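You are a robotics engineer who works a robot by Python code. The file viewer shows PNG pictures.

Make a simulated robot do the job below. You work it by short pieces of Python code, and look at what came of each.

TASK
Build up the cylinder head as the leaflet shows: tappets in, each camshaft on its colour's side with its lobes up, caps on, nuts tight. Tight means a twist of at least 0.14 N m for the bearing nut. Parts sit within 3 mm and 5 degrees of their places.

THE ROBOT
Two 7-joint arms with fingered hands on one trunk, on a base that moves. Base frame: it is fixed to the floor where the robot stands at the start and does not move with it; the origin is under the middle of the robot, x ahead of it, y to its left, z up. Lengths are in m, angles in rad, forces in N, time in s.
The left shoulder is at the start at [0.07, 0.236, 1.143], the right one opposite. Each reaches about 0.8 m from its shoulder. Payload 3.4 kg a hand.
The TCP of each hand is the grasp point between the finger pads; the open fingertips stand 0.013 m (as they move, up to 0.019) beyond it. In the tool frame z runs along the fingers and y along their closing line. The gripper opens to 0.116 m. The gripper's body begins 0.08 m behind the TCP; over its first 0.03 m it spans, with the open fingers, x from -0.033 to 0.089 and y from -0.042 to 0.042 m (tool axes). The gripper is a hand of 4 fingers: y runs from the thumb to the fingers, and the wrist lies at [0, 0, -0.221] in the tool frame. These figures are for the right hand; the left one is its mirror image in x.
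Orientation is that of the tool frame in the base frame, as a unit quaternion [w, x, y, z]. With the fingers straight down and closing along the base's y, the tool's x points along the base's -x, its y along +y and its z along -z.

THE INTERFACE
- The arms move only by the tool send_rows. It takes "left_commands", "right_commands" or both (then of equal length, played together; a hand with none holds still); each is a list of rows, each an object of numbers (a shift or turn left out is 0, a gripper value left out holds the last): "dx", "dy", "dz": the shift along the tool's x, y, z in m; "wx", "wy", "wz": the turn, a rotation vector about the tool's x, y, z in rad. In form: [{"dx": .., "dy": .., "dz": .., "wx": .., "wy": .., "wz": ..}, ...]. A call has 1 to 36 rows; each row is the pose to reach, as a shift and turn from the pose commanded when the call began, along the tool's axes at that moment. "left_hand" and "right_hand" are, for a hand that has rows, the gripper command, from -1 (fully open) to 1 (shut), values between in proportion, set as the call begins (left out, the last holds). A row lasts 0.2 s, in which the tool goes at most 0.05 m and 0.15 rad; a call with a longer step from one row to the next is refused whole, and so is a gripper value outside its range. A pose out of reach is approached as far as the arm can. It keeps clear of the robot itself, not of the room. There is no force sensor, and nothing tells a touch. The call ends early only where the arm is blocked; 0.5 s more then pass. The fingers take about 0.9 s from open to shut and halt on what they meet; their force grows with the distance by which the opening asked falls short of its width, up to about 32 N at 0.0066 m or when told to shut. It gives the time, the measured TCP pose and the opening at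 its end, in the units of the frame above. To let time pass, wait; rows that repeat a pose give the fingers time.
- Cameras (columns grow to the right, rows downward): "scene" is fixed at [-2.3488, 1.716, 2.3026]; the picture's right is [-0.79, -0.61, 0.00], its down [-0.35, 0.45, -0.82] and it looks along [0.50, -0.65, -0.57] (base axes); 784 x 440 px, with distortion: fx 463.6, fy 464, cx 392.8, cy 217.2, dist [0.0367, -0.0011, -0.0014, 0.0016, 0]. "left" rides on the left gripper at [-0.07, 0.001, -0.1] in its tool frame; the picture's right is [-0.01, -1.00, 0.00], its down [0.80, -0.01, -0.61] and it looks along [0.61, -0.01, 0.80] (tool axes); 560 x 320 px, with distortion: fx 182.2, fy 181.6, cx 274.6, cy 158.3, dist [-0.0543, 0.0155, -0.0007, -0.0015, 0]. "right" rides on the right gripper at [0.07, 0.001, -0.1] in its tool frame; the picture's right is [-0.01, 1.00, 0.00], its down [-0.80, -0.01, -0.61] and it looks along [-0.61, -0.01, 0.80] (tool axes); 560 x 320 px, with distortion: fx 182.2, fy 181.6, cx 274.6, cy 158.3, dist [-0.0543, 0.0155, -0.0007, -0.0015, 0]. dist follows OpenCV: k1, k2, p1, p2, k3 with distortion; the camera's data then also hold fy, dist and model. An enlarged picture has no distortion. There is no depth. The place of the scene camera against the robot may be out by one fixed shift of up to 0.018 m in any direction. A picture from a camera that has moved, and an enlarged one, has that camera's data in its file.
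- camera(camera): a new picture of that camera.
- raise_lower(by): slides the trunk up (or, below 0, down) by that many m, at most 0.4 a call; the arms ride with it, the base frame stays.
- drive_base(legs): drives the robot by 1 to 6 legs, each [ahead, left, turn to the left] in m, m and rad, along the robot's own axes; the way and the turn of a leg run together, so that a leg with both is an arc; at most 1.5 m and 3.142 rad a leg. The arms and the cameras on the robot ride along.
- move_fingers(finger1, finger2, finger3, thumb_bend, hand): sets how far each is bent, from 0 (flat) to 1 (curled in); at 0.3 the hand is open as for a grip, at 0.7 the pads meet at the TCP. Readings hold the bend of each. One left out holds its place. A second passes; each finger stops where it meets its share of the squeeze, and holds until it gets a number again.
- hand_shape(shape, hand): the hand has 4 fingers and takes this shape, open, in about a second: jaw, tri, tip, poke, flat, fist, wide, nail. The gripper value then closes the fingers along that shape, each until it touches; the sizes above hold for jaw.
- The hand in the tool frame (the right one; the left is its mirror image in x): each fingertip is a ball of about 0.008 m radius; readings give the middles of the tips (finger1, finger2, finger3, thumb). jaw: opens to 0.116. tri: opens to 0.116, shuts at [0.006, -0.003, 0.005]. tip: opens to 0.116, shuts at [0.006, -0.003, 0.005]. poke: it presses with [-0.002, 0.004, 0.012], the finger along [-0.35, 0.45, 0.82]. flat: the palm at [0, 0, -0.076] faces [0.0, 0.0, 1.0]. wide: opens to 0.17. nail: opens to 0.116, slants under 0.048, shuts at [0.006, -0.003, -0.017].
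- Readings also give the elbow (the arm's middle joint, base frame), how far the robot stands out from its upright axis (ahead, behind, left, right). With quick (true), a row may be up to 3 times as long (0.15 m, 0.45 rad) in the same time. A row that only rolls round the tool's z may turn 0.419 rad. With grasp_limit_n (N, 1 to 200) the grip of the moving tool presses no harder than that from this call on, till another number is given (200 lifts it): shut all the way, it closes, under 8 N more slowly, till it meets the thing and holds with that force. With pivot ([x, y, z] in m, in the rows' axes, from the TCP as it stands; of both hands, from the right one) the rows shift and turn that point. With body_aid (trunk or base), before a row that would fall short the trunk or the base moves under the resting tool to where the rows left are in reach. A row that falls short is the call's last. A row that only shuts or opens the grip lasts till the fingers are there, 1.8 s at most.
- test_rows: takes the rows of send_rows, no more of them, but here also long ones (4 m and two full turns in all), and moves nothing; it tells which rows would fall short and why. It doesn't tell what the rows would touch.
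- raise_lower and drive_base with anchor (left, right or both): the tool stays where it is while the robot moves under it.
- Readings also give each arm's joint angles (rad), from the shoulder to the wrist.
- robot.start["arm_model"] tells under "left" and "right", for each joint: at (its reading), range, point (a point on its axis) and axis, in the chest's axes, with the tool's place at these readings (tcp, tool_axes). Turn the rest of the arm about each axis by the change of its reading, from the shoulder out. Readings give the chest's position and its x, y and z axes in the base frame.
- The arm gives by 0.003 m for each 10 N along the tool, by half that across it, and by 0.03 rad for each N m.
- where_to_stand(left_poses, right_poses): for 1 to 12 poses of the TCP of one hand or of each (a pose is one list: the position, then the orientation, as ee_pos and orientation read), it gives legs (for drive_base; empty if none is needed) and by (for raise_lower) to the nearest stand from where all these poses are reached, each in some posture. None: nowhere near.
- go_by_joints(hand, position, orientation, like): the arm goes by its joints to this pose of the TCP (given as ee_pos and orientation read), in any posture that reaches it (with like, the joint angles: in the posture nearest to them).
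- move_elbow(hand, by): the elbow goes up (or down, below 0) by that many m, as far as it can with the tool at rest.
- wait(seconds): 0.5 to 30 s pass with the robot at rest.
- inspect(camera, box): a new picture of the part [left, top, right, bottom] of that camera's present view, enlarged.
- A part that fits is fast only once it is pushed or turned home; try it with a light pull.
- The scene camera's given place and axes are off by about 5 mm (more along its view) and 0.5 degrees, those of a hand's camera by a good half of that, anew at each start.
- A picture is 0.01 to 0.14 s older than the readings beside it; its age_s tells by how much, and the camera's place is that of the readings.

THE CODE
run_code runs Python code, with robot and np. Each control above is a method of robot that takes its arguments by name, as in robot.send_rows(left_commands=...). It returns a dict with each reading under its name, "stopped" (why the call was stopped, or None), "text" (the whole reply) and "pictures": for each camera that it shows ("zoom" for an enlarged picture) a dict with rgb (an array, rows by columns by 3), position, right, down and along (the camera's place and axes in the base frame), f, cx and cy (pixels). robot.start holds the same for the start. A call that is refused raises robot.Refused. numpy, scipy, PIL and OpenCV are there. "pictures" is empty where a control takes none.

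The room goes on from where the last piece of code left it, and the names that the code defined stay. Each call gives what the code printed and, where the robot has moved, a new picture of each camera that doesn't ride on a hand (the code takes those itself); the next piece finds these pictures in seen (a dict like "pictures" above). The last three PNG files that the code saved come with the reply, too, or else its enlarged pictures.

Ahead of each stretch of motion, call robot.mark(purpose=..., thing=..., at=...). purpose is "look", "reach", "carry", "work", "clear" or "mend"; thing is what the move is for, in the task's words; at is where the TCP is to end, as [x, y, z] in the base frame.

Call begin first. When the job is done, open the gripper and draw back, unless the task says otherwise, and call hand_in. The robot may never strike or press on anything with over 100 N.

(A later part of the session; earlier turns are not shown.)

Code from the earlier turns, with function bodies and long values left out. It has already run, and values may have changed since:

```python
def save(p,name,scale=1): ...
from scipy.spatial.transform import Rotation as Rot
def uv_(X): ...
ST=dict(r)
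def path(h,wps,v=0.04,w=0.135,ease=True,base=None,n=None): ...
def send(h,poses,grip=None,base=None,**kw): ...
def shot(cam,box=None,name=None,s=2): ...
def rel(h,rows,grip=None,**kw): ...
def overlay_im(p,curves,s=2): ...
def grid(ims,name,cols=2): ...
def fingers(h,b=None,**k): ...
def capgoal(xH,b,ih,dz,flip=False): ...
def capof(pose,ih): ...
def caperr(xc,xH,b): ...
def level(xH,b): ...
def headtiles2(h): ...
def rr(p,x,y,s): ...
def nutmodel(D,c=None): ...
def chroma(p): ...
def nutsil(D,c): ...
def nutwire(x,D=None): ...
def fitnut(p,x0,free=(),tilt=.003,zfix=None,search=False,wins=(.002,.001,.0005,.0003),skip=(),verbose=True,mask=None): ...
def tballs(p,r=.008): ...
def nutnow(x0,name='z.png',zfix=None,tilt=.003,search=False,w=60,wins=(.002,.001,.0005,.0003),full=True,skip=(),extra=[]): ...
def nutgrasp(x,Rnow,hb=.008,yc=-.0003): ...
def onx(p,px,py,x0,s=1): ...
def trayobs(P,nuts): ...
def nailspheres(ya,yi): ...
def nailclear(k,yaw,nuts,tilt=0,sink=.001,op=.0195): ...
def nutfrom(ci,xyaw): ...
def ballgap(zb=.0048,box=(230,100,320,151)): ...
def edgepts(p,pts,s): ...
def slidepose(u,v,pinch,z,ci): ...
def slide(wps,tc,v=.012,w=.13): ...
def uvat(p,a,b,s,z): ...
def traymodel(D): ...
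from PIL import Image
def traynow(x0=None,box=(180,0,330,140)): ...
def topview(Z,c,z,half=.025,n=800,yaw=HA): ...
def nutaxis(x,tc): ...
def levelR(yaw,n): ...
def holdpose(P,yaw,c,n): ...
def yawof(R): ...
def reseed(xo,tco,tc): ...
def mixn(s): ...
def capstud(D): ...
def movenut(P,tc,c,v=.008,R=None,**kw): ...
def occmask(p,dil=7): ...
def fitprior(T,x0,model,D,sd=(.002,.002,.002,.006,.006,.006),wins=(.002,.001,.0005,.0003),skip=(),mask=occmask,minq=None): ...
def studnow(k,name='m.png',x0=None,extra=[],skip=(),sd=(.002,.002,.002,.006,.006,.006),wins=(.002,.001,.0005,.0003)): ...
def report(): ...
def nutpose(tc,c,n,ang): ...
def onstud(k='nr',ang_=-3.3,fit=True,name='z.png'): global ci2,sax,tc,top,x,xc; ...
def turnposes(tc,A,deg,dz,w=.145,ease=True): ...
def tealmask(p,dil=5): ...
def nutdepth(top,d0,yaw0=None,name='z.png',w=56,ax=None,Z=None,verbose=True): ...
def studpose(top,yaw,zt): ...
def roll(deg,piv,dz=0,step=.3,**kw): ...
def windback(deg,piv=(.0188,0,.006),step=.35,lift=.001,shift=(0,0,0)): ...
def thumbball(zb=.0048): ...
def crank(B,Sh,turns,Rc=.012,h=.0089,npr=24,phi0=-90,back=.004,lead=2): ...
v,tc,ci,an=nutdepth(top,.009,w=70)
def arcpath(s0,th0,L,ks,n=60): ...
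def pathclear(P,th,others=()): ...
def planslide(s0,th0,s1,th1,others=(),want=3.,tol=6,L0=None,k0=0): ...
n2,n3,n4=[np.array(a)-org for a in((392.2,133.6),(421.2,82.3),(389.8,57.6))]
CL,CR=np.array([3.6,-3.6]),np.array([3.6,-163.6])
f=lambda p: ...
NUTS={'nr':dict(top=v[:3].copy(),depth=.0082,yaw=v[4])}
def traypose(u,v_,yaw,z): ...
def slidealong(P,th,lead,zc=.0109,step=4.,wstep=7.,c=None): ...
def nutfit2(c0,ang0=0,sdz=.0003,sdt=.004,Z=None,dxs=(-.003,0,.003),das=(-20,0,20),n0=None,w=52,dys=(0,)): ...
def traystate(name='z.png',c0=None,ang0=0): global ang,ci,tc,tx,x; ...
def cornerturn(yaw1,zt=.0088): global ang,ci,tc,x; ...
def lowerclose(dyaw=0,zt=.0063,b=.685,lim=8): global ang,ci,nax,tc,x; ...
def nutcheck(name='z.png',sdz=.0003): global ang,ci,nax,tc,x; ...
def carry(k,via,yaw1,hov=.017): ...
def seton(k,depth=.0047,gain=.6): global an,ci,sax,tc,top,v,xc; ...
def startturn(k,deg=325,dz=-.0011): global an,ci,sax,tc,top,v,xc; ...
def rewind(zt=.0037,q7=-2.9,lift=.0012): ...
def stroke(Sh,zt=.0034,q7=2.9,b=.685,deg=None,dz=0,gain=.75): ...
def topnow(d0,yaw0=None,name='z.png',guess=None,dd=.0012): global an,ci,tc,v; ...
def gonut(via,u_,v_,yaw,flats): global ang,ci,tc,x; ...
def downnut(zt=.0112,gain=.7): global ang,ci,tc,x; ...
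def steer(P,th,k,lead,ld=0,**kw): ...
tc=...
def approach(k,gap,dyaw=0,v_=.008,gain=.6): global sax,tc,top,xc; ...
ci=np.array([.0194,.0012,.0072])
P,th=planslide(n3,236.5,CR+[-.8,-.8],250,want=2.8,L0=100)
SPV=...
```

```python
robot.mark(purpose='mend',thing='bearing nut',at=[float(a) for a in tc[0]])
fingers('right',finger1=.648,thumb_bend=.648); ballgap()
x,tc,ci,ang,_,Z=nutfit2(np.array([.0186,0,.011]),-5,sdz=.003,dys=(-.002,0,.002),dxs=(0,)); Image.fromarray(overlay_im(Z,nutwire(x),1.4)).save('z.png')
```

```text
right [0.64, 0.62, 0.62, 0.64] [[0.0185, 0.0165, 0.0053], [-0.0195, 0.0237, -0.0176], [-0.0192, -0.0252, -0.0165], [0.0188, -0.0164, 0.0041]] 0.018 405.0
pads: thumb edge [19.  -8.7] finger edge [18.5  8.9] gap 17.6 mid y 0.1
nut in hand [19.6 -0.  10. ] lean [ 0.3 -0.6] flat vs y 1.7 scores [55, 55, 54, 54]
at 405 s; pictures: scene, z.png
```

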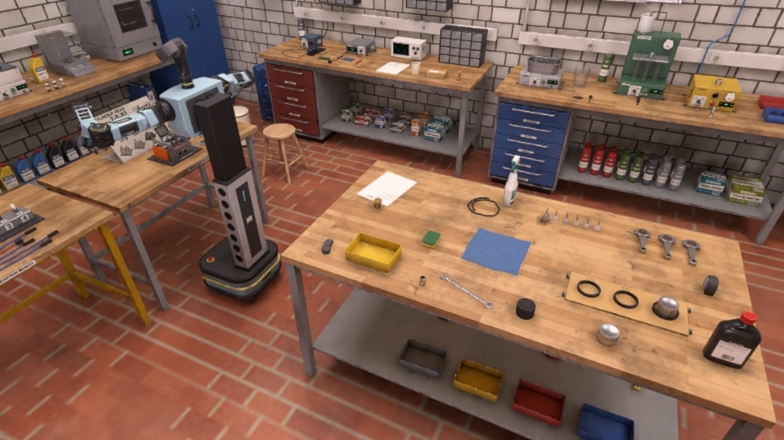

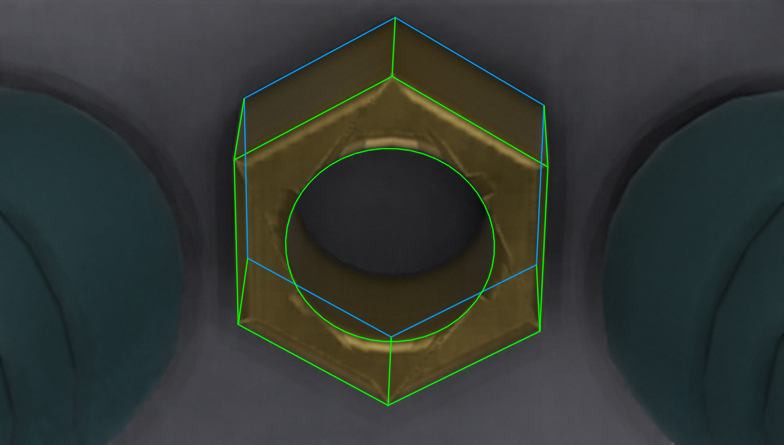

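```python
zopen=ci[2]
fingers('right',finger1=.671,thumb_bend=.671); ballgap()
nt=traystate(name=None,c0=np.array([ci[0],0,zopen]))
Pb,tb=planslide(nt,186,[17.2,-128.4],199,want=2.8); print(np.round(np.c_[Pb,np.degrees(tb)][::10],1))
steer(Pb,tb,60,-90,ld=4,zc=ci[2]+(.0109-zopen)); nt=traystate(c0=np.array([.0186,0,.0109]))
```

```text
right [0.67, 0.62, 0.62, 0.67] [[0.0187, 0.012, 0.0041], [-0.0195, 0.0237, -0.0176], [-0.0192, -0.0252, -0.0165], [0.0193, -0.0134, 0.0052]] 0.0101 406.4
pads: thumb edge [18.4 -5.3] finger edge [18.8  4.5] gap 9.8 mid y -0.4
nut in hand [19.5 -0.4 10.3] lean [ 0.2 -0.6] flat vs y 1.5 scores [37, 16, 13, 12]
nut in tray [  43.4 -126.    -0.7] hand yaw 96.3 scores [104, 103, 102, 62, 57] of 122
L 26 end [  17.2 -128.4] 198 min R 34 clear 3.4 3.4 edge 19.7 heading range [180. 198.]
[[  43.4 -126.   186. ]
 [  39.  -126.4  182.6]
 [  34.6 -126.5  180.5]
 [  30.2 -126.5  181.1]
 [  25.8 -126.7  184.8]
 [  21.5 -127.3  191.1]
 [  17.2 -128.4  197.8]]
aim [  17.6 -128.3] 197 [0.67, 0.62, 0.62, 0.66] None
nut in hand [18.  -0.5 11.2] lean [ 0.1 -0.3] flat vs y 7.1 scores [33, 32, 18, 18]
nut in tray [  17.6 -127.5   -1.5] hand yaw 111.0 scores [142, 139, 72, 66, 57] of 184
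at 409 s; pictures: scene, z.png
```

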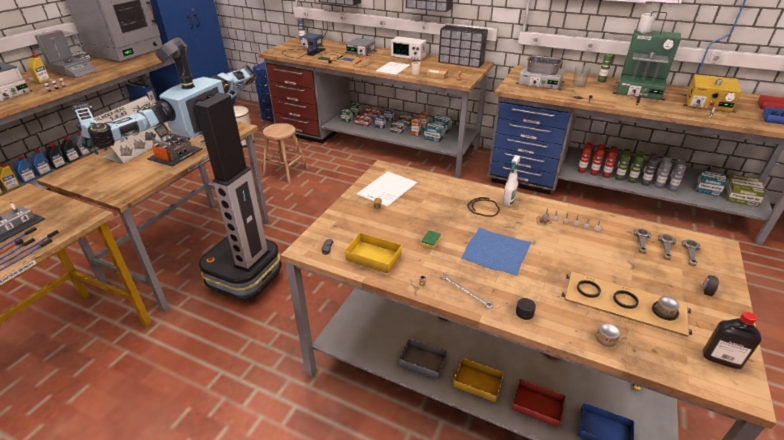

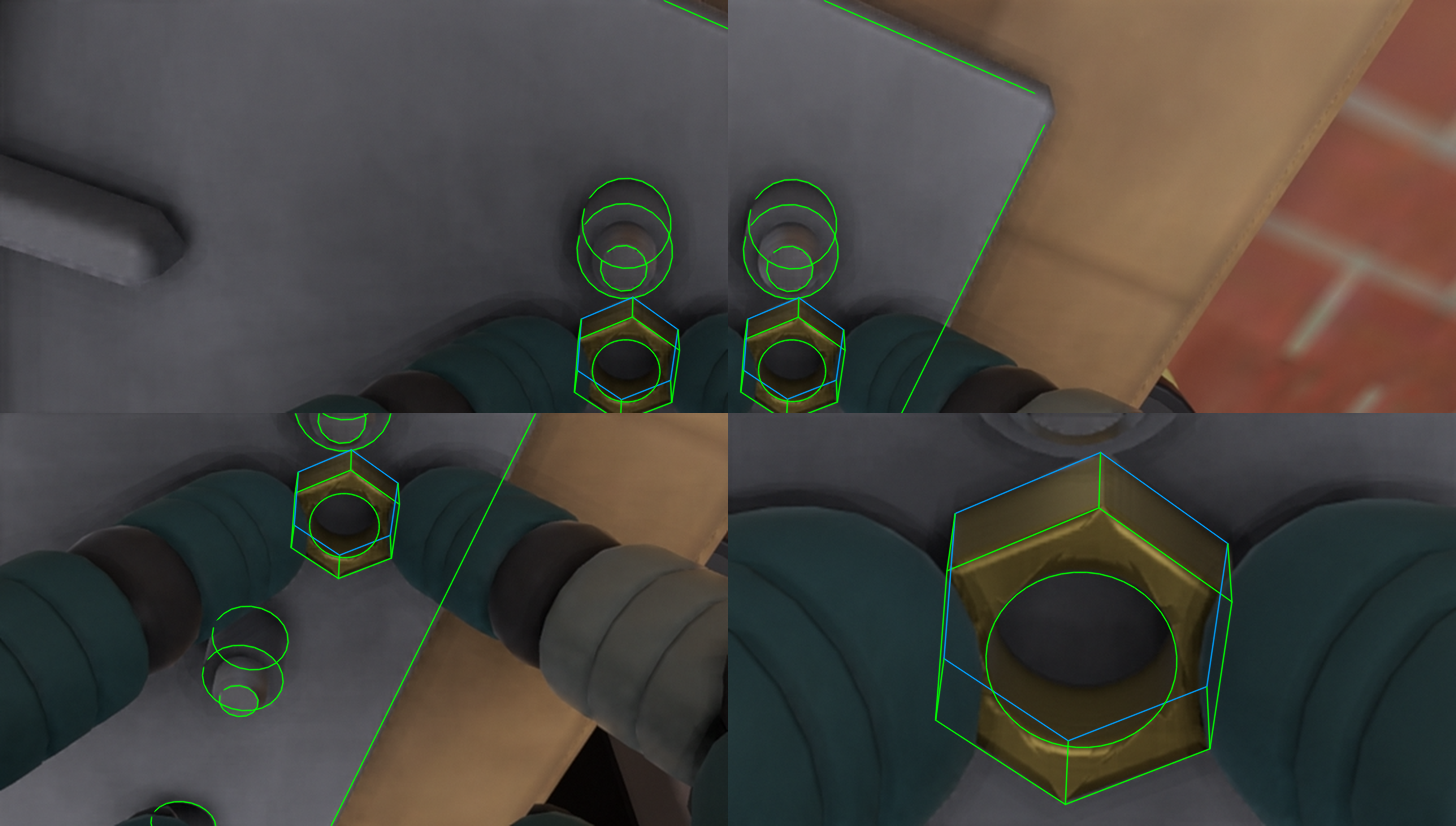

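```python
Pc,tcn=planslide(nt,197,[6.3,-147],264,want=2.8); print(np.round(np.c_[Pc,np.degrees(tcn)][::10],1))
steer(Pc,tcn,60,-90,ld=4,zc=ci[2]+.0004); nt=traystate(c0=np.array([.0186,-.0005,.011]))
```

```text
L 24 end [   6.3 -147. ] 264 min R 12 clear 3.6 3.6 edge 6.5 heading range [197. 264.]
[[  17.6 -127.5  197. ]
 [  13.9 -129.1  212.6]
 [  10.9 -131.8  230.4]
 [   8.8 -135.2  245.3]
 [   7.5 -139.   256. ]
 [   6.8 -143.   262.1]
 [   6.3 -147.   264.2]]
aim [   6.3 -146.6] 264 [0.67, 0.62, 0.62, 0.66] None
nut in hand [14.5 -0.8 11. ] lean [ 0.3 -0.3] flat vs y 25.3 scores [30, 29, 29, 8]
nut in tray [   1.1 -147.5   -1. ] hand yaw 178.0 scores [150, 150, 149, 63, 44] of 175
at 412 s; pictures: scene, z.png
```

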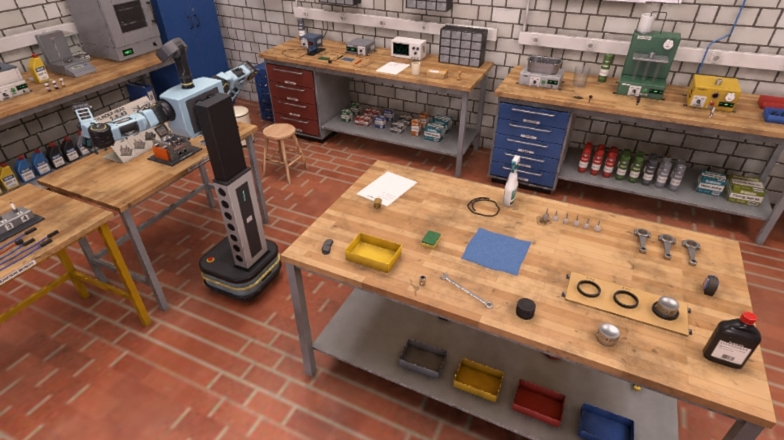

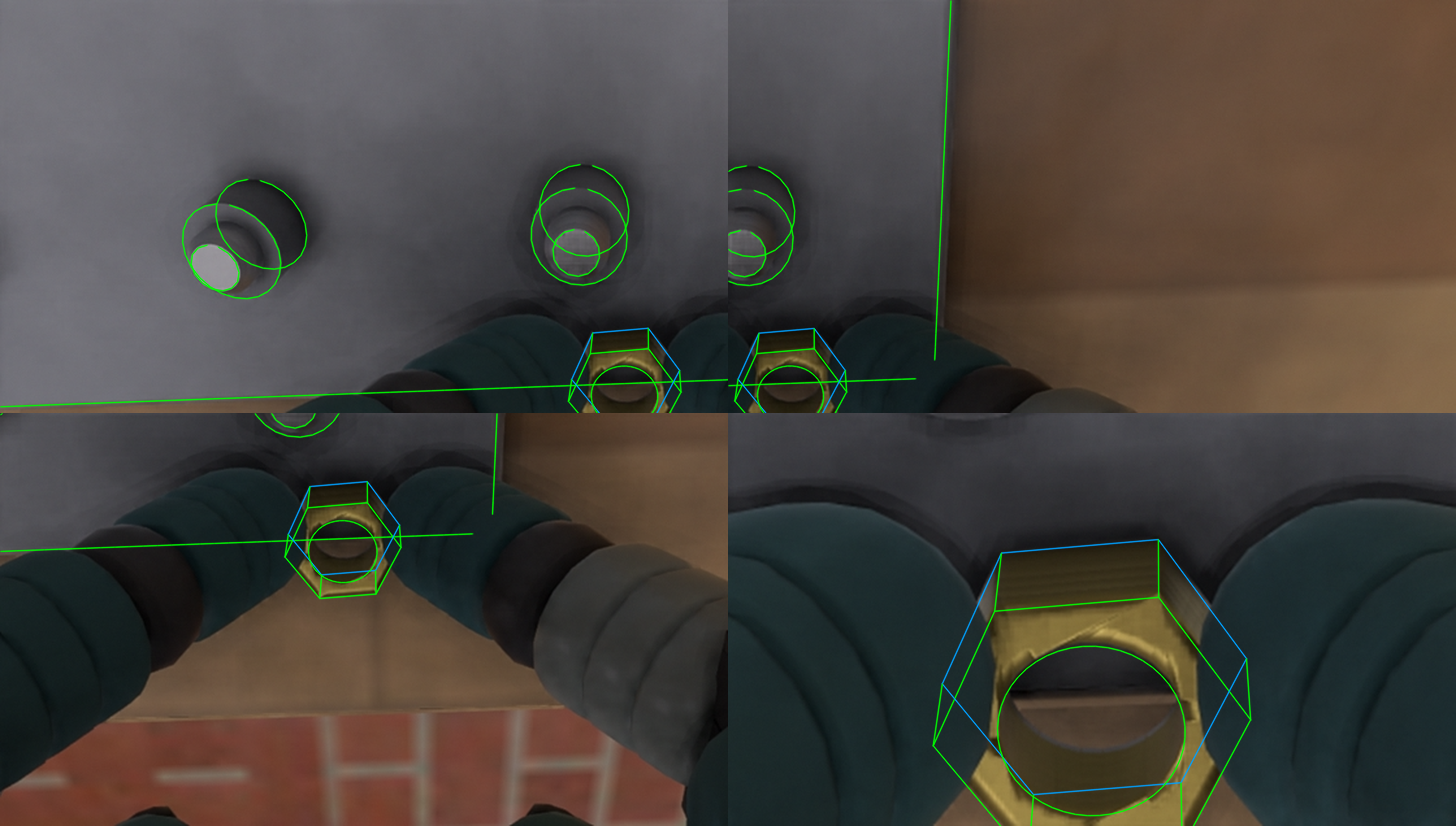

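```python
robot.mark(purpose='mend',thing='bearing nut',at=[float(a) for a in tc[0]+tc[1]@[-.0035,0,0]])
fingers('right',finger1=.638,thumb_bend=.638)
x,tc,ci,ang,_,Z=nutfit2(np.array([.0145,-.0005,.011]),25,sdz=.003,dxs=(-.002,0),das=(-8,0,8))
if ci[0]>.0125:
    N=tc[0]+tc[1]@ci; R=Rot.from_euler('z',np.radians(20)).as_matrix()@tc[1]; tg=(N-R@[.0179,0,.0109],R)
    send('right',path('right',[tg],v=.003,w=.13,base=tc),base=tc)
    x,tc,ci,ang,_,Z=nutfit2(np.array([.018,0,.0109]),ang+20,sdz=.003,dxs=(-.002,0,.002),das=(-8,0,8))
W=shot('right',(200,60,360,151)); grid([overlay_im(Z,nutwire(x),1.4),topview(W,x[:3],x[2],half=.03,n=720)[136:584]],'z.png')
```

```text
right [0.64, 0.62, 0.62, 0.64] [[0.0188, 0.0175, 0.0054], [-0.0195, 0.0237, -0.0176], [-0.0192, -0.0252, -0.0165], [0.0188, -0.0178, 0.0055]] 0.0199 413.1
nut in hand [14.1 -0.4 11.5] lean [ 0.2 -0.2] flat vs y 25.4 scores [54, 54, 54, 54]
nut in hand [17.6  0.  10.9] lean [ 0.2 -0.1] flat vs y -14.1 scores [53, 53, 53, 52]
at 414 s; pictures: scene, z.png
```

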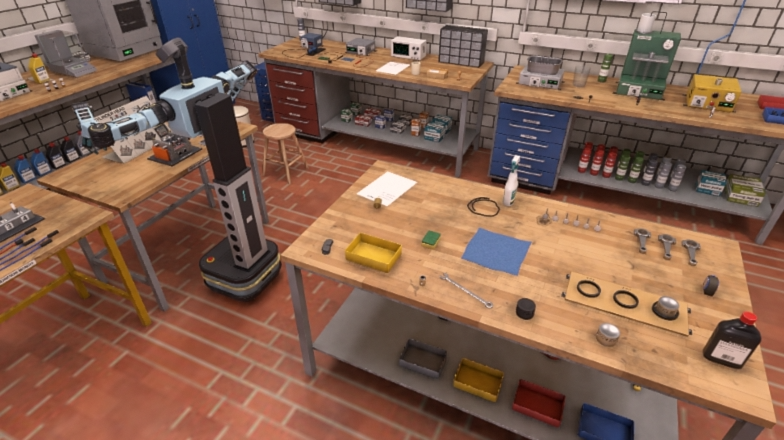

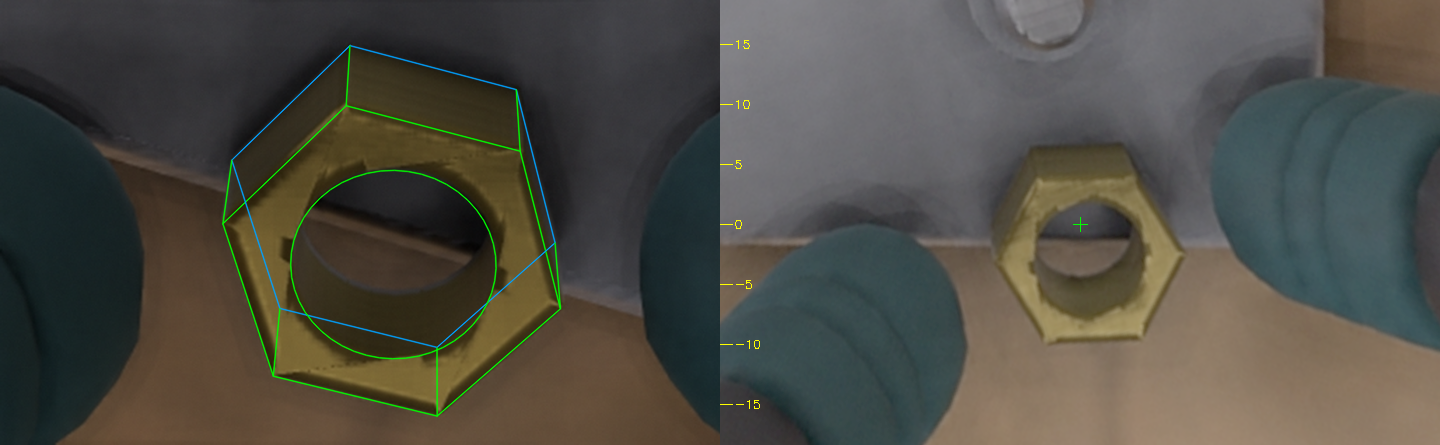

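```python
fingers('right',finger1=.67,thumb_bend=.67); ballgap()
nt=traystate(name=None,c0=np.array([.0178,0,.0109]),ang0=-8)
if abs(ci[0]-.0182)<.0016:
    s=np.linspace(0,1,30); hd=np.radians(np.interp(s,[0,.35,1],[288,286,272])); P=nt+np.r_[[[0,0]],np.cumsum(np.c_[np.cos(hd+.06),np.sin(hd+.06)][1:]*9/29,0)]
    slidealong(P,hd,-90,zc=ci[2],step=2.,wstep=5,c=np.array([.0184,ci[1],0])); print('aim',np.round(P[-1],1),ST['right_bend'])
    nt=traystate(name=None,c0=np.array([.0186,0,.0109]),ang0=-8)
Z=shot('right',(200,60,360,151)); Image.fromarray(topview(Z,x[:3],x[2],half=.035,n=910)).save('t.png')
```

```text
right [0.67, 0.62, 0.62, 0.66] [[0.019, 0.012, 0.0048], [-0.0195, 0.0237, -0.0176], [-0.0192, -0.0252, -0.0165], [0.0184, -0.0132, 0.0052]] 0.0103 415.8
pads: thumb edge [18.6 -5.4] finger edge [18.9  4.6] gap 10.0 mid y -0.4
nut in hand [17.4 -0.1 10.8] lean [ 0.2 -0.1] flat vs y -11.9 scores [38, 37, 11, 11]
nut in tray [   0.8 -148.1   -1.4] hand yaw 198.4 scores [154, 126, 75, 43, 41] of 184
aim [   3.1 -156.8] [0.67, 0.62, 0.62, 0.67]
nut in hand [17.4  0.1 11.2] lean [0.6 0.1] flat vs y -11.0 scores [40, 40, 40, 39]
nut in tray [   1.9 -155.3   -2. ] hand yaw 181.8 scores [126, 126, 126, 54, 35] of 148
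at 418 s; pictures: scene, t.png
```

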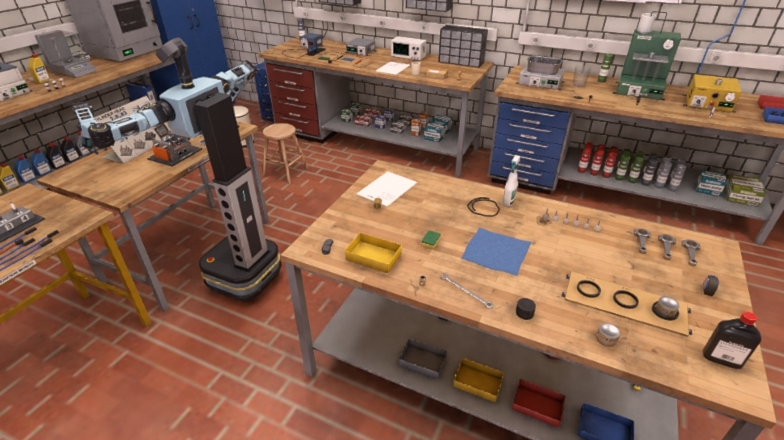

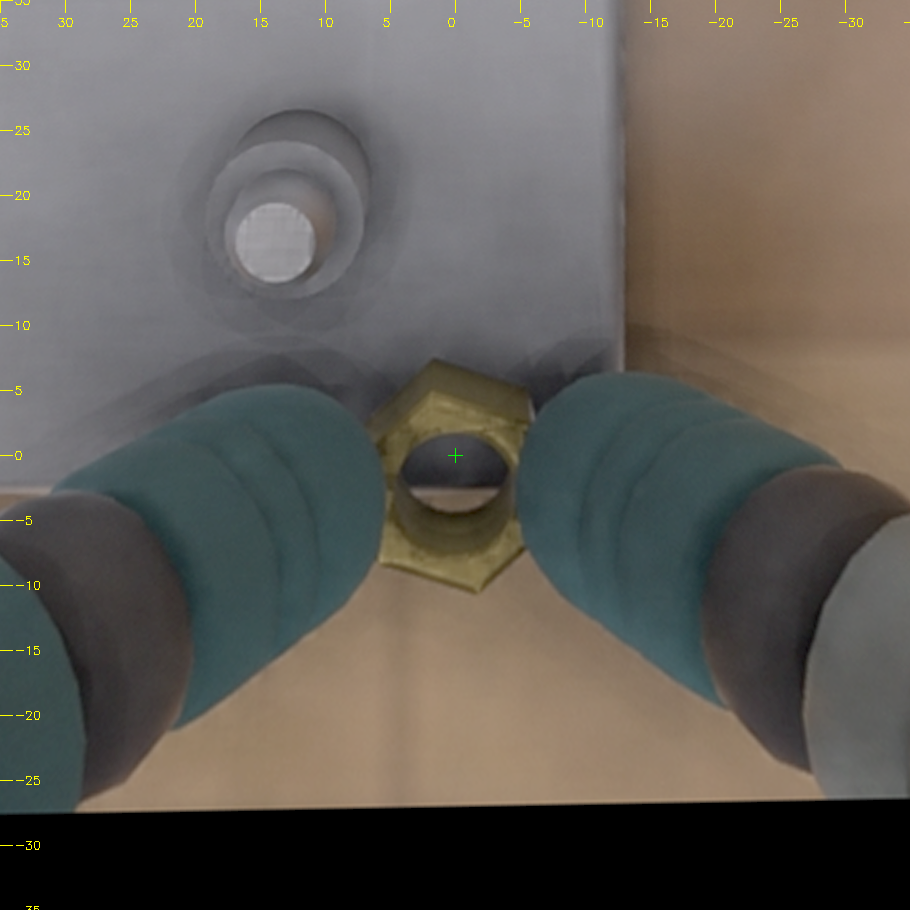

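```python
s=np.linspace(0,1,30); P=nt+np.c_[.4*s,-8.9*s]; hd=np.radians(np.interp(s,[0,.3,1],[271.8,267,254]))
slidealong(P,hd,-90,zc=ci[2],step=2.,wstep=5,c=np.array([.0178,ci[1],0])); print('aim',np.round(P[-1],1),ST['right_bend'])
nt=traystate(name=None,c0=np.array([.018,0,.0111]),ang0=-10)
Z=shot('right',(200,60,360,151)); Image.fromarray(topview(Z,x[:3],x[2],half=.035,n=910)).save('t.png')
```

```text
aim [   2.3 -164.2] [0.67, 0.62, 0.62, 0.67]
nut in hand [17.4 -0.4 11.2] lean [ 0.7 -0.4] flat vs y -9.9 scores [43, 43, 16, 10]
nut in tray [   2.5 -164.7   -1.5] hand yaw 164.1 scores [107, 94, 52, 50, 48] of 131
at 419 s; pictures: scene, t.png
```

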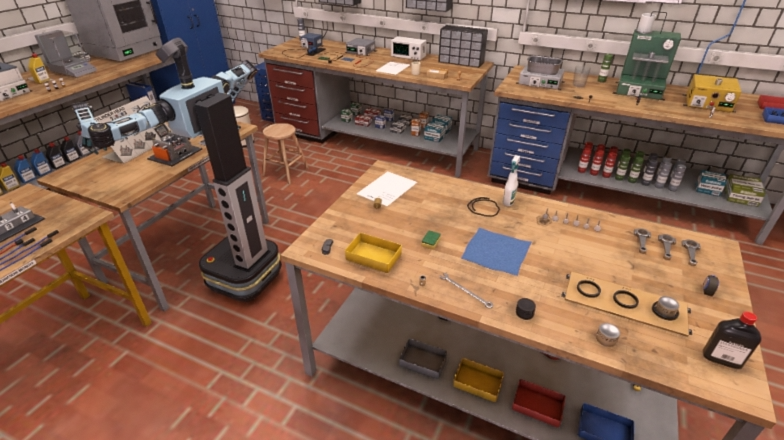

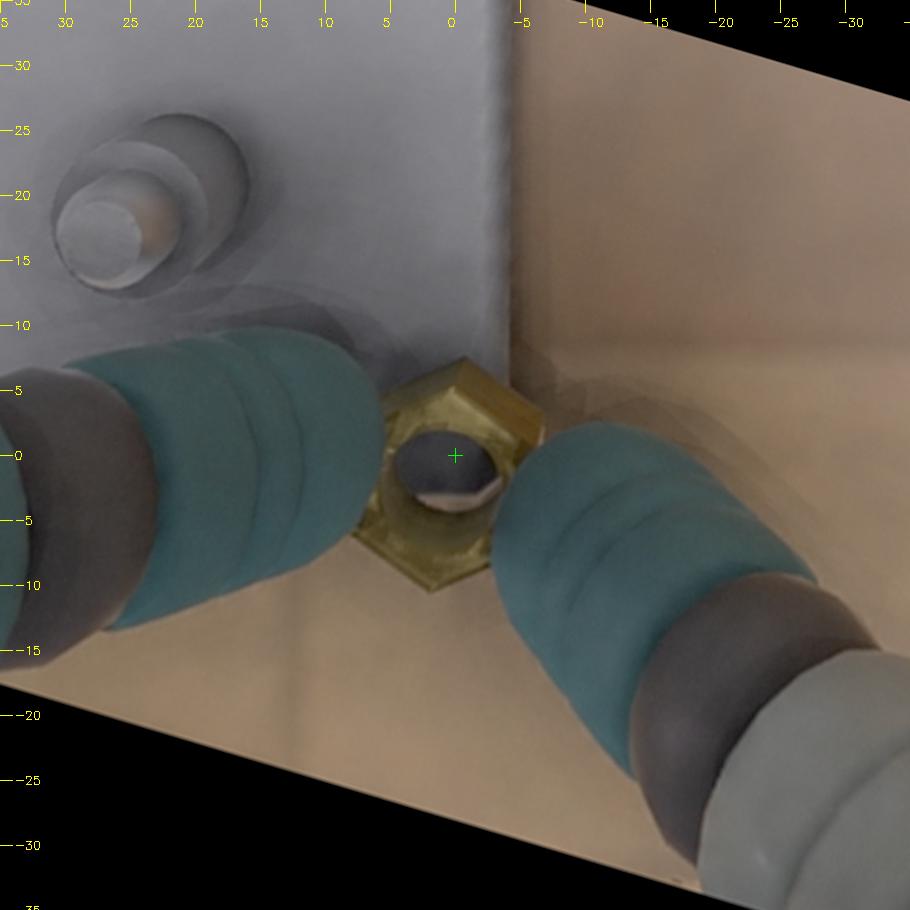

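```python
cornerturn(227)
```

```text
right [0.64, 0.62, 0.62, 0.63] [[0.0187, 0.0166, 0.0045], [-0.0195, 0.0237, -0.0176], [-0.0192, -0.0252, -0.0165], [0.019, -0.0189, 0.005]] 0.021 420.4
nut in hand [19.3 -0.   7.4] lean [ 0.5 -0.3] flat vs y -6.8 scores [59, 58, 58, 58]
pads: thumb edge [ 18.6 -10.9] finger edge [18.7 10.2] gap 21.1 mid y -0.4
at 423 s; pictures: scene, z.png
```

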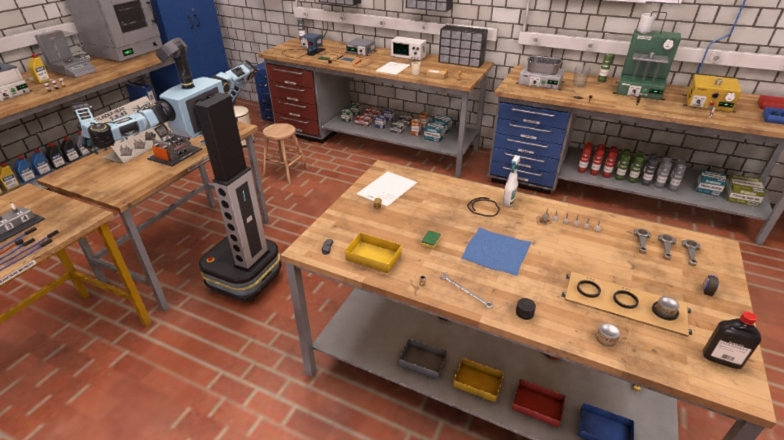

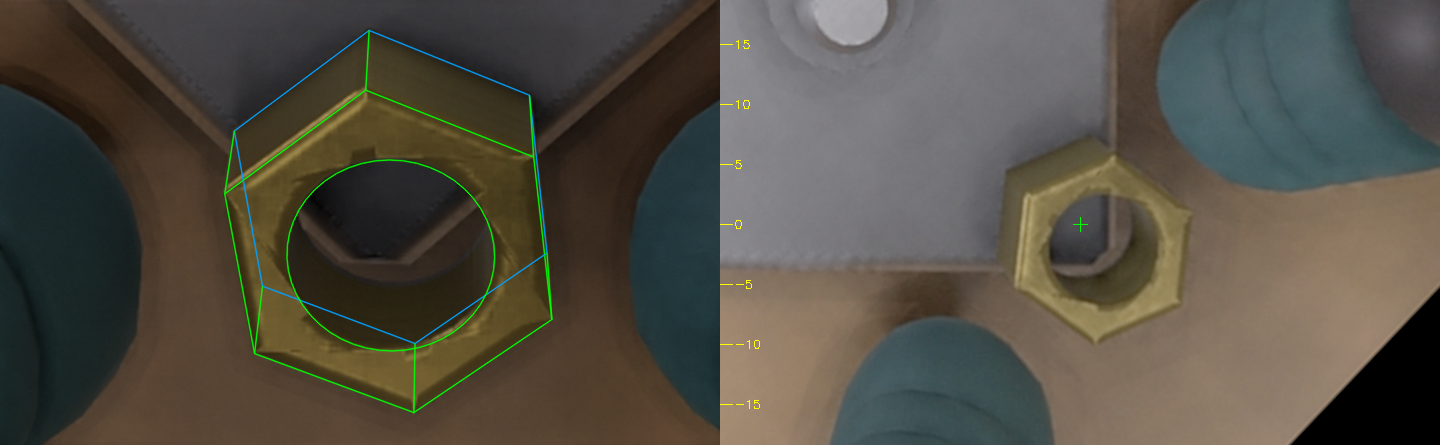

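```python
ci=ci-np.array([.0003,0,0])
if lowerclose(0):
    print(ST['right_bend'])
    robot.mark(purpose='carry',thing='bearing nut',at=[float(a) for a in tc[0]+[0,0,.02]])
    rel('right',[(0,0,-.0015,0,0,0),(0,0,-.004,0,0,0)]); print(ST['right_bend']); g=ballgap(); ci[1]=g[:,1].mean()/1000
    nutcheck('a.png',sdz=.001)
```

```text
nut in hand [19.7 -0.2  7.1] lean [ 0.4 -0.2] flat vs y -6.6 scores [56]
right [0.65, 0.62, 0.62, 0.69] [[0.0193, 0.0147, 0.0063], [-0.0195, 0.0237, -0.0176], [-0.0192, -0.0252, -0.0165], [0.019, -0.0103, 0.005]] 0.0104 424.6
pads: thumb edge [18.4 -2.8] finger edge [18.5  7.4] gap 10.2 mid y 2.3
nut in hand [19.6  2.3  7.4] lean [-0.3  2. ] flat vs y -3.7 scores [47, 47, 47]
[0.65, 0.62, 0.62, 0.69]
[0.64, 0.62, 0.62, 0.68]
pads: thumb edge [18.3 -2.4] finger edge [18.6  7.7] gap 10.1 mid y 2.7
nut in hand [19.4  2.6  7.8] lean [1.4 4.3] flat vs y -3.3 scores [48, 48, 48]
at 425 s; pictures: scene, z.png, a.png
```

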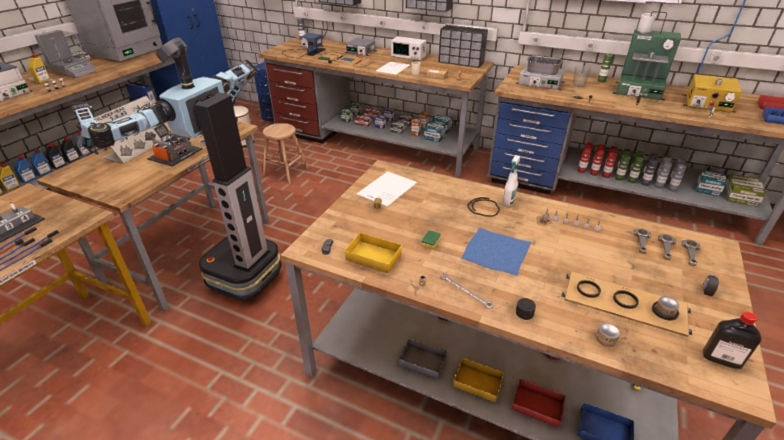

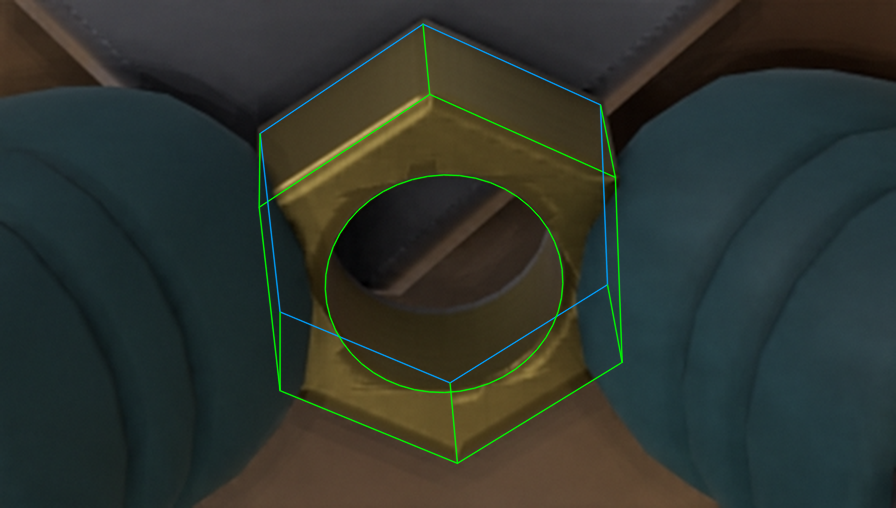

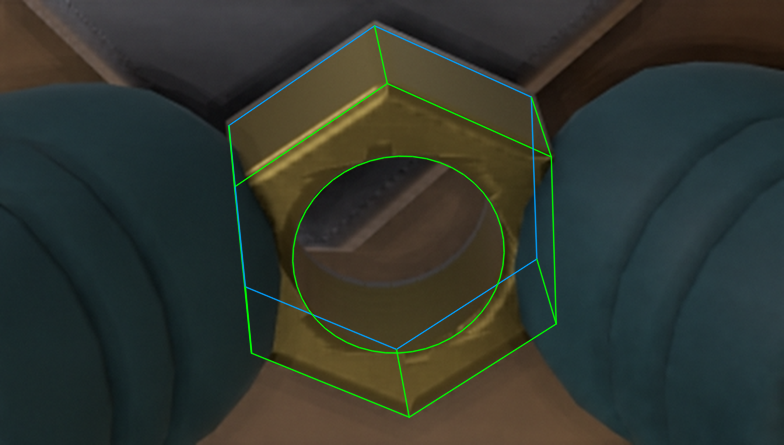

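```python
N=uv_(tc[0]+tc[1]@ci)
if carry('nl',[(N[0]+.002,N[1]+.003,N[2]+.025),(.39,.11,.96),(.42,.23,1.022),(.448,.38,1.03)],322):
    nutcheck(); xc,top,sax,tc=studnow('nl',wins=(.003,.002,.001,.0005,.0003)); report()
```

```text
18 every row is in reach
right fingertips at the last pose, as now bent (base frame): [[0.349, 0.533, 1.012], [0.386, 0.523, 1.034], [0.366, 0.478, 1.031], [0.338, 0.509, 1.011]]
None [0.984, 0.527, -1.244, 1.957, -2.044, 1.679, -2.745] [0.64, 0.62, 0.62, 0.68]
nut in hand [19.9  2.7  7.4] lean [0.1 4.3] flat vs y -2.6 scores [38, 37, 37]
cap [0.5175 0.4285 0.9565] [12.84  0.08  0.02] scores [68, 68, 67, 67, 67, 67, 67] of 77 stud top [0.4535 0.4289 0.9885] in hand [18.   1.1 27.9]
nut - stud top (u,v,z) mm [-0.97  0.89 20.64] nut axis [ 1.19 -0.72] stud axis [ 0.01 -0.08]
at 430 s; pictures: scene, z.png, m.png
```

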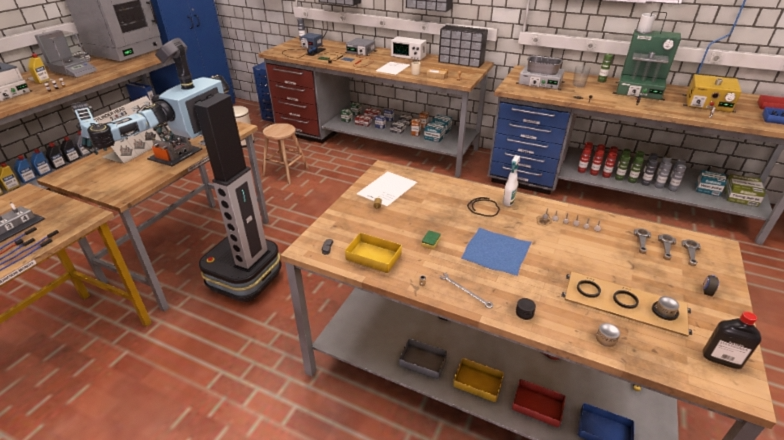

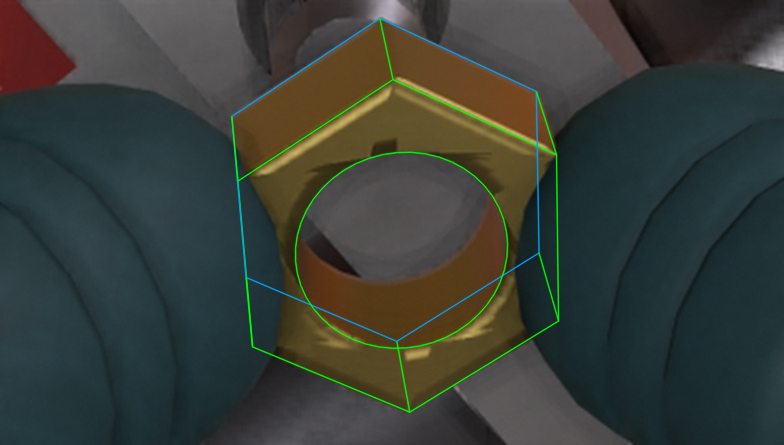

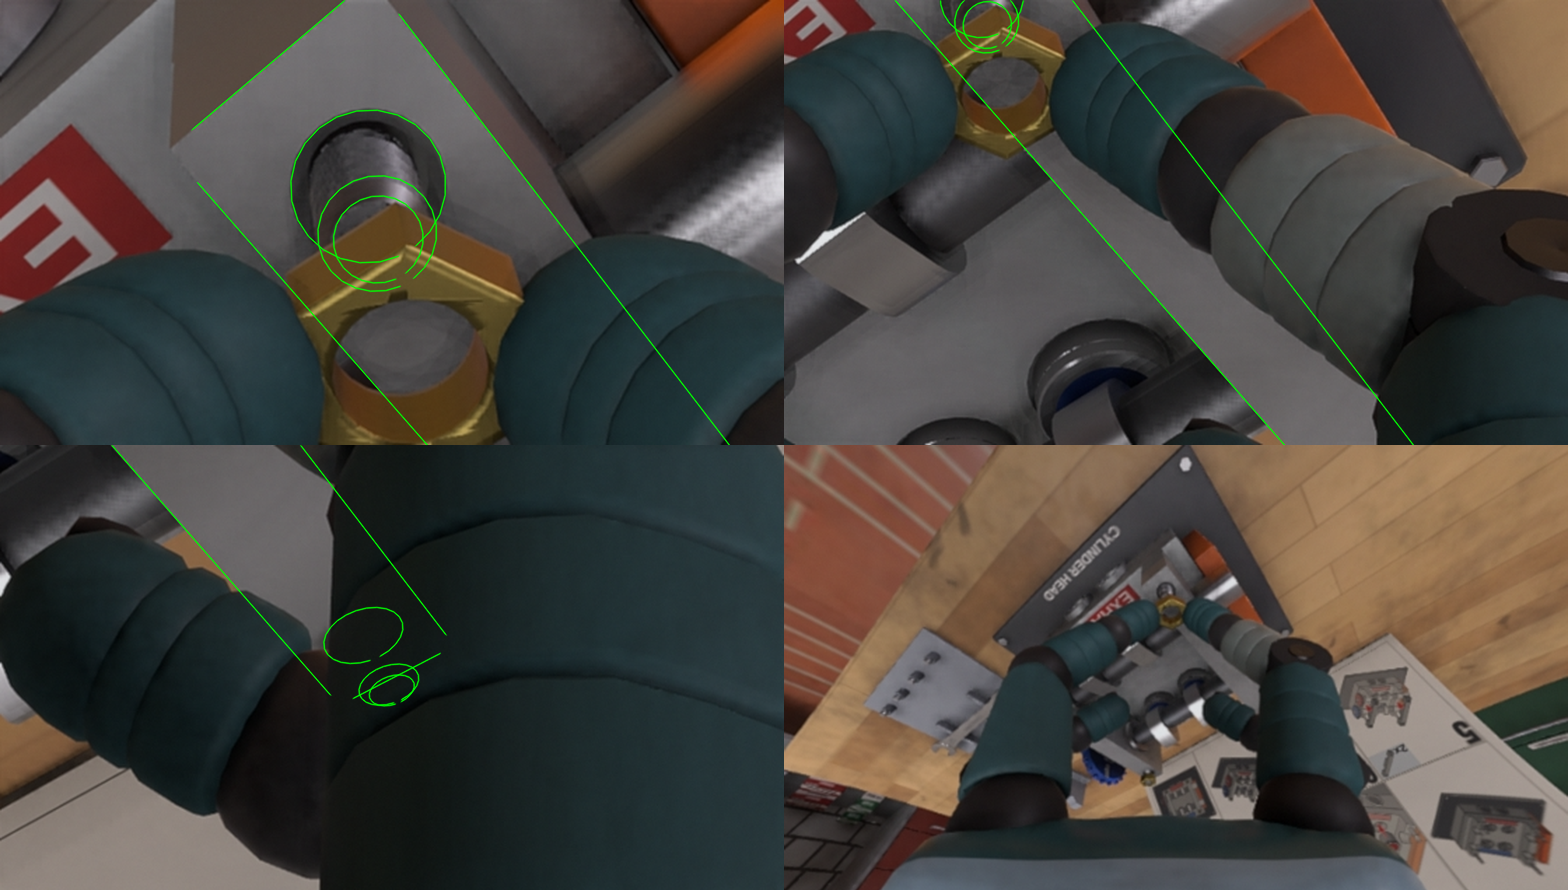

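```python
approach('nl',.002,dyaw=3)
N=tc[0]+tc[1]@ci
if np.linalg.norm((N-top)[:2])<.0015 and .0035<(N-top)[2]<.008: seton('nl',depth=.0064)
```

```text
cap [0.5181 0.429  0.9557] [12.88  0.04 -0.07] scores [53, 52, 52, 52, 52, 51, 17] of 66 stud top [0.4541 0.4294 0.9876] in hand [20.3  3.  13.9]
nut - stud top (u,v,z) mm [-0.07 -0.89  6.45] nut axis [-0.09  0.  ] stud axis [-0.07 -0.04]
None [0.64, 0.62, 0.62, 0.68] [0.0187, 0.0151, 0.0056] [0.0191, -0.0099, 0.0043]
cap [0.5175 0.4283 0.9565] [13.05  0.63  0.24] scores [44, 43, 43, 42, 42, 41, 24] of 60 stud top [0.4537 0.4281 0.9887] in hand [20.2  2.8  3.6]
nut - stud top (u,v,z) mm [ 0.39 -0.05 -3.78] nut axis [-0.23 -0.02] stud axis [ 0.24 -0.63]
depth mm 5.12 flat yaw 57.1 flat vs y -1.8 score 71 [np.float64(5.12), np.float64(5.12), np.float64(5.12), np.float64(5.12)] nut in hand [20.1  2.6  5.6] top [0.4538 0.4281 0.9886]
at 432 s; pictures: scene, m.png, z.png
```

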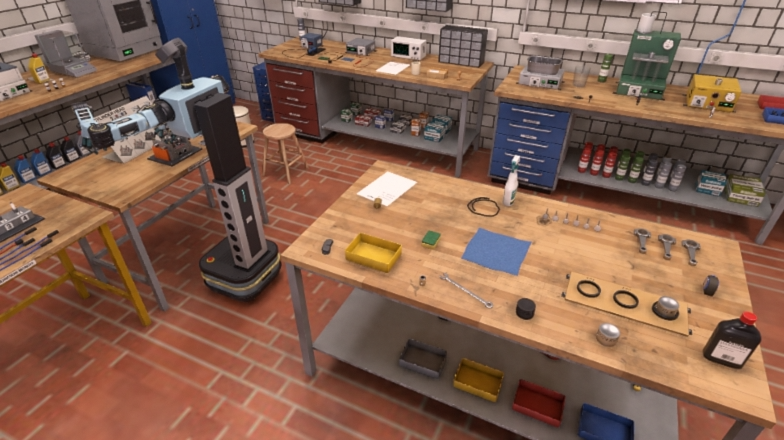

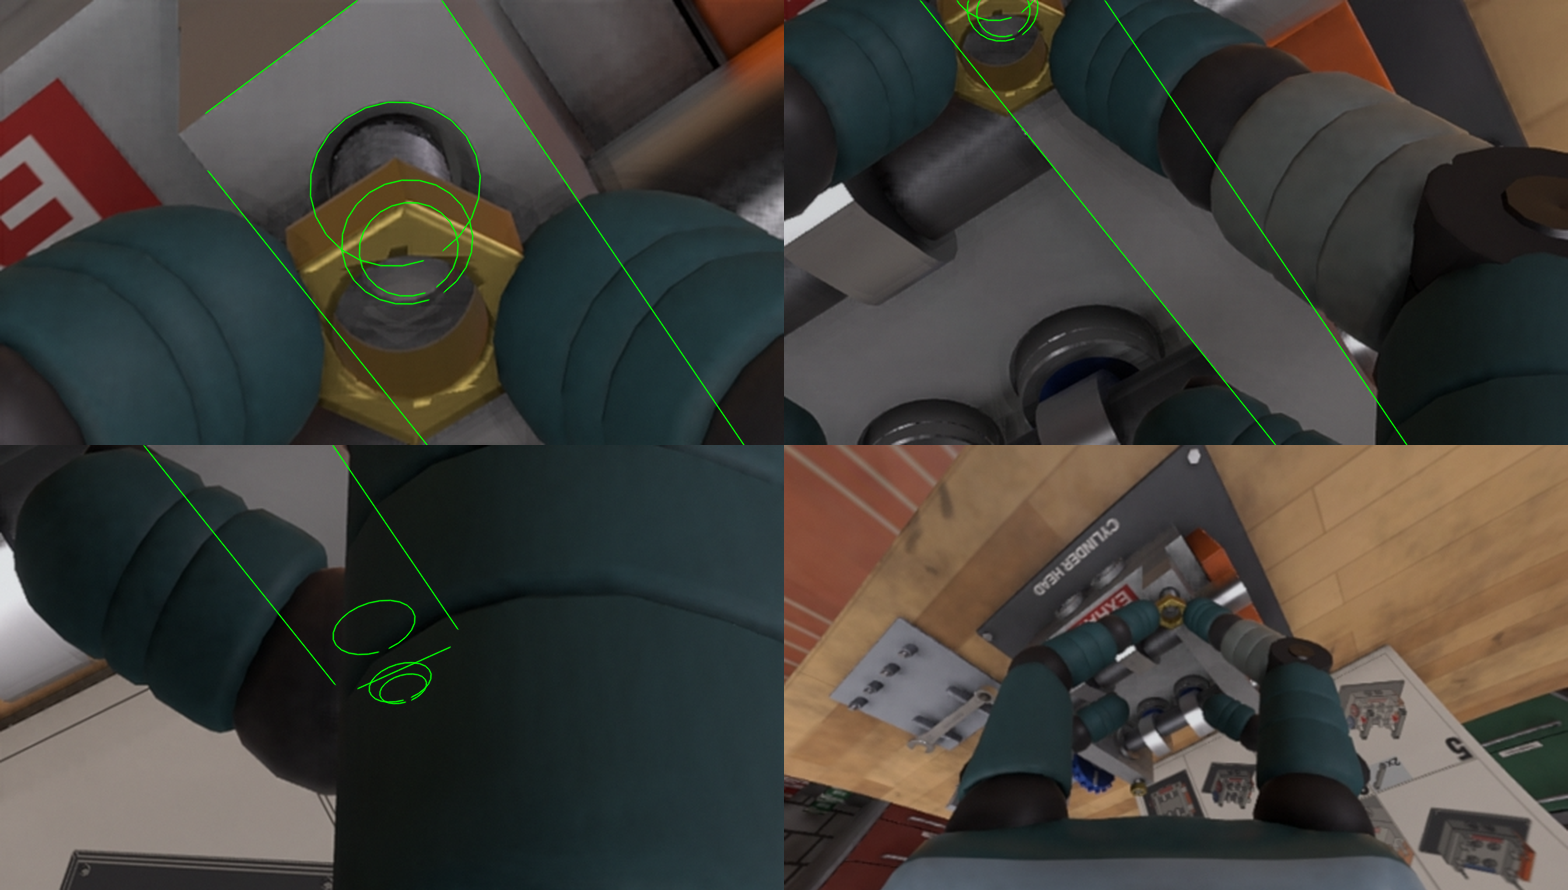

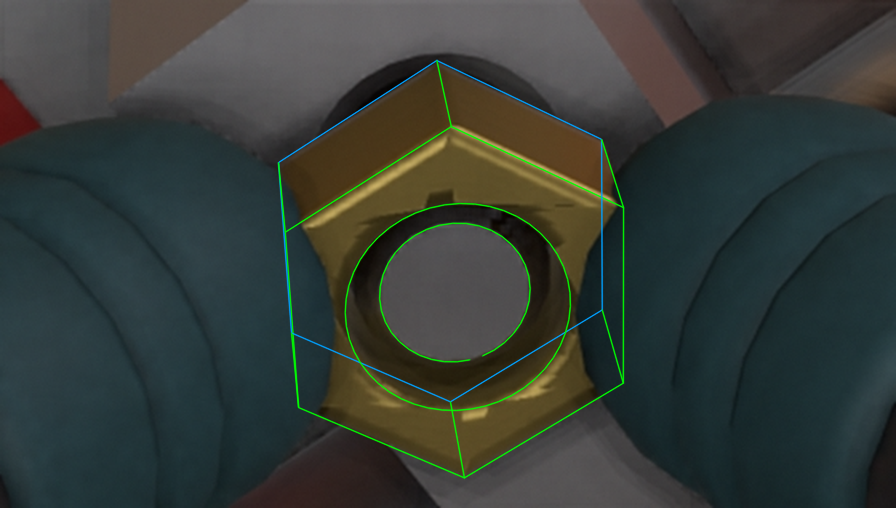

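```python
ci=np.array([.0200,.0026,.0056])
if startturn('nl',deg=322,dz=.0001):
    robot.mark(purpose='clear',thing='bearing nut',at=[float(a) for a in tc[0]])
    Sh=tc[1].T@(v[:3]-tc[0]); fingers('right',finger1=.6,thumb_bend=.6); Sh=topnow(.006,v[4],guess=Sh,name='a.png'); shot('right',name='r0.png')
```

```text
None [0.742, 0.38, -1.033, 1.848, -2.251, 1.803, 2.667] [0.65, 0.62, 0.62, 0.67] [0.0194, 0.0142, 0.0061] [0.0195, -0.0116, 0.005]
cap [0.5178 0.4284 0.9553] [12.97  1.2   0.06] scores [89, 89, 89, 88, 87, 83, 83] of 104 stud top [0.4538 0.428  0.9874] in hand [19.7  1.3  3.1]
nut - stud top (u,v,z) mm [-0.38  1.48 -2.36] nut axis [0.14 0.08] stud axis [ 0.05 -1.2 ]
depth mm 5.79 flat yaw 40.6 flat vs y -7.4 score 73 [np.float64(5.79), np.float64(5.79), np.float64(5.79), np.float64(5.79)] nut in hand [18.9  1.   7.3] top [0.4545 0.4281 0.9858]
right [0.61, 0.62, 0.62, 0.59] [[0.018, 0.0218, 0.005], [-0.0195, 0.0237, -0.0176], [-0.0192, -0.0252, -0.0165], [0.0193, -0.0235, 0.0038]] 0.0291 440.9
depth mm 5.78 flat yaw 39.4 flat vs y -6.1 score 89 [np.float64(5.78), np.float64(5.78), np.float64(5.78)] nut in hand [18.8  1.6  7.3] top [0.4542 0.4287 0.9872]
stud top in hand [18.8  1.8  4.8]
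at 441 s; pictures: scene, z.png, a.png, r0.png
```

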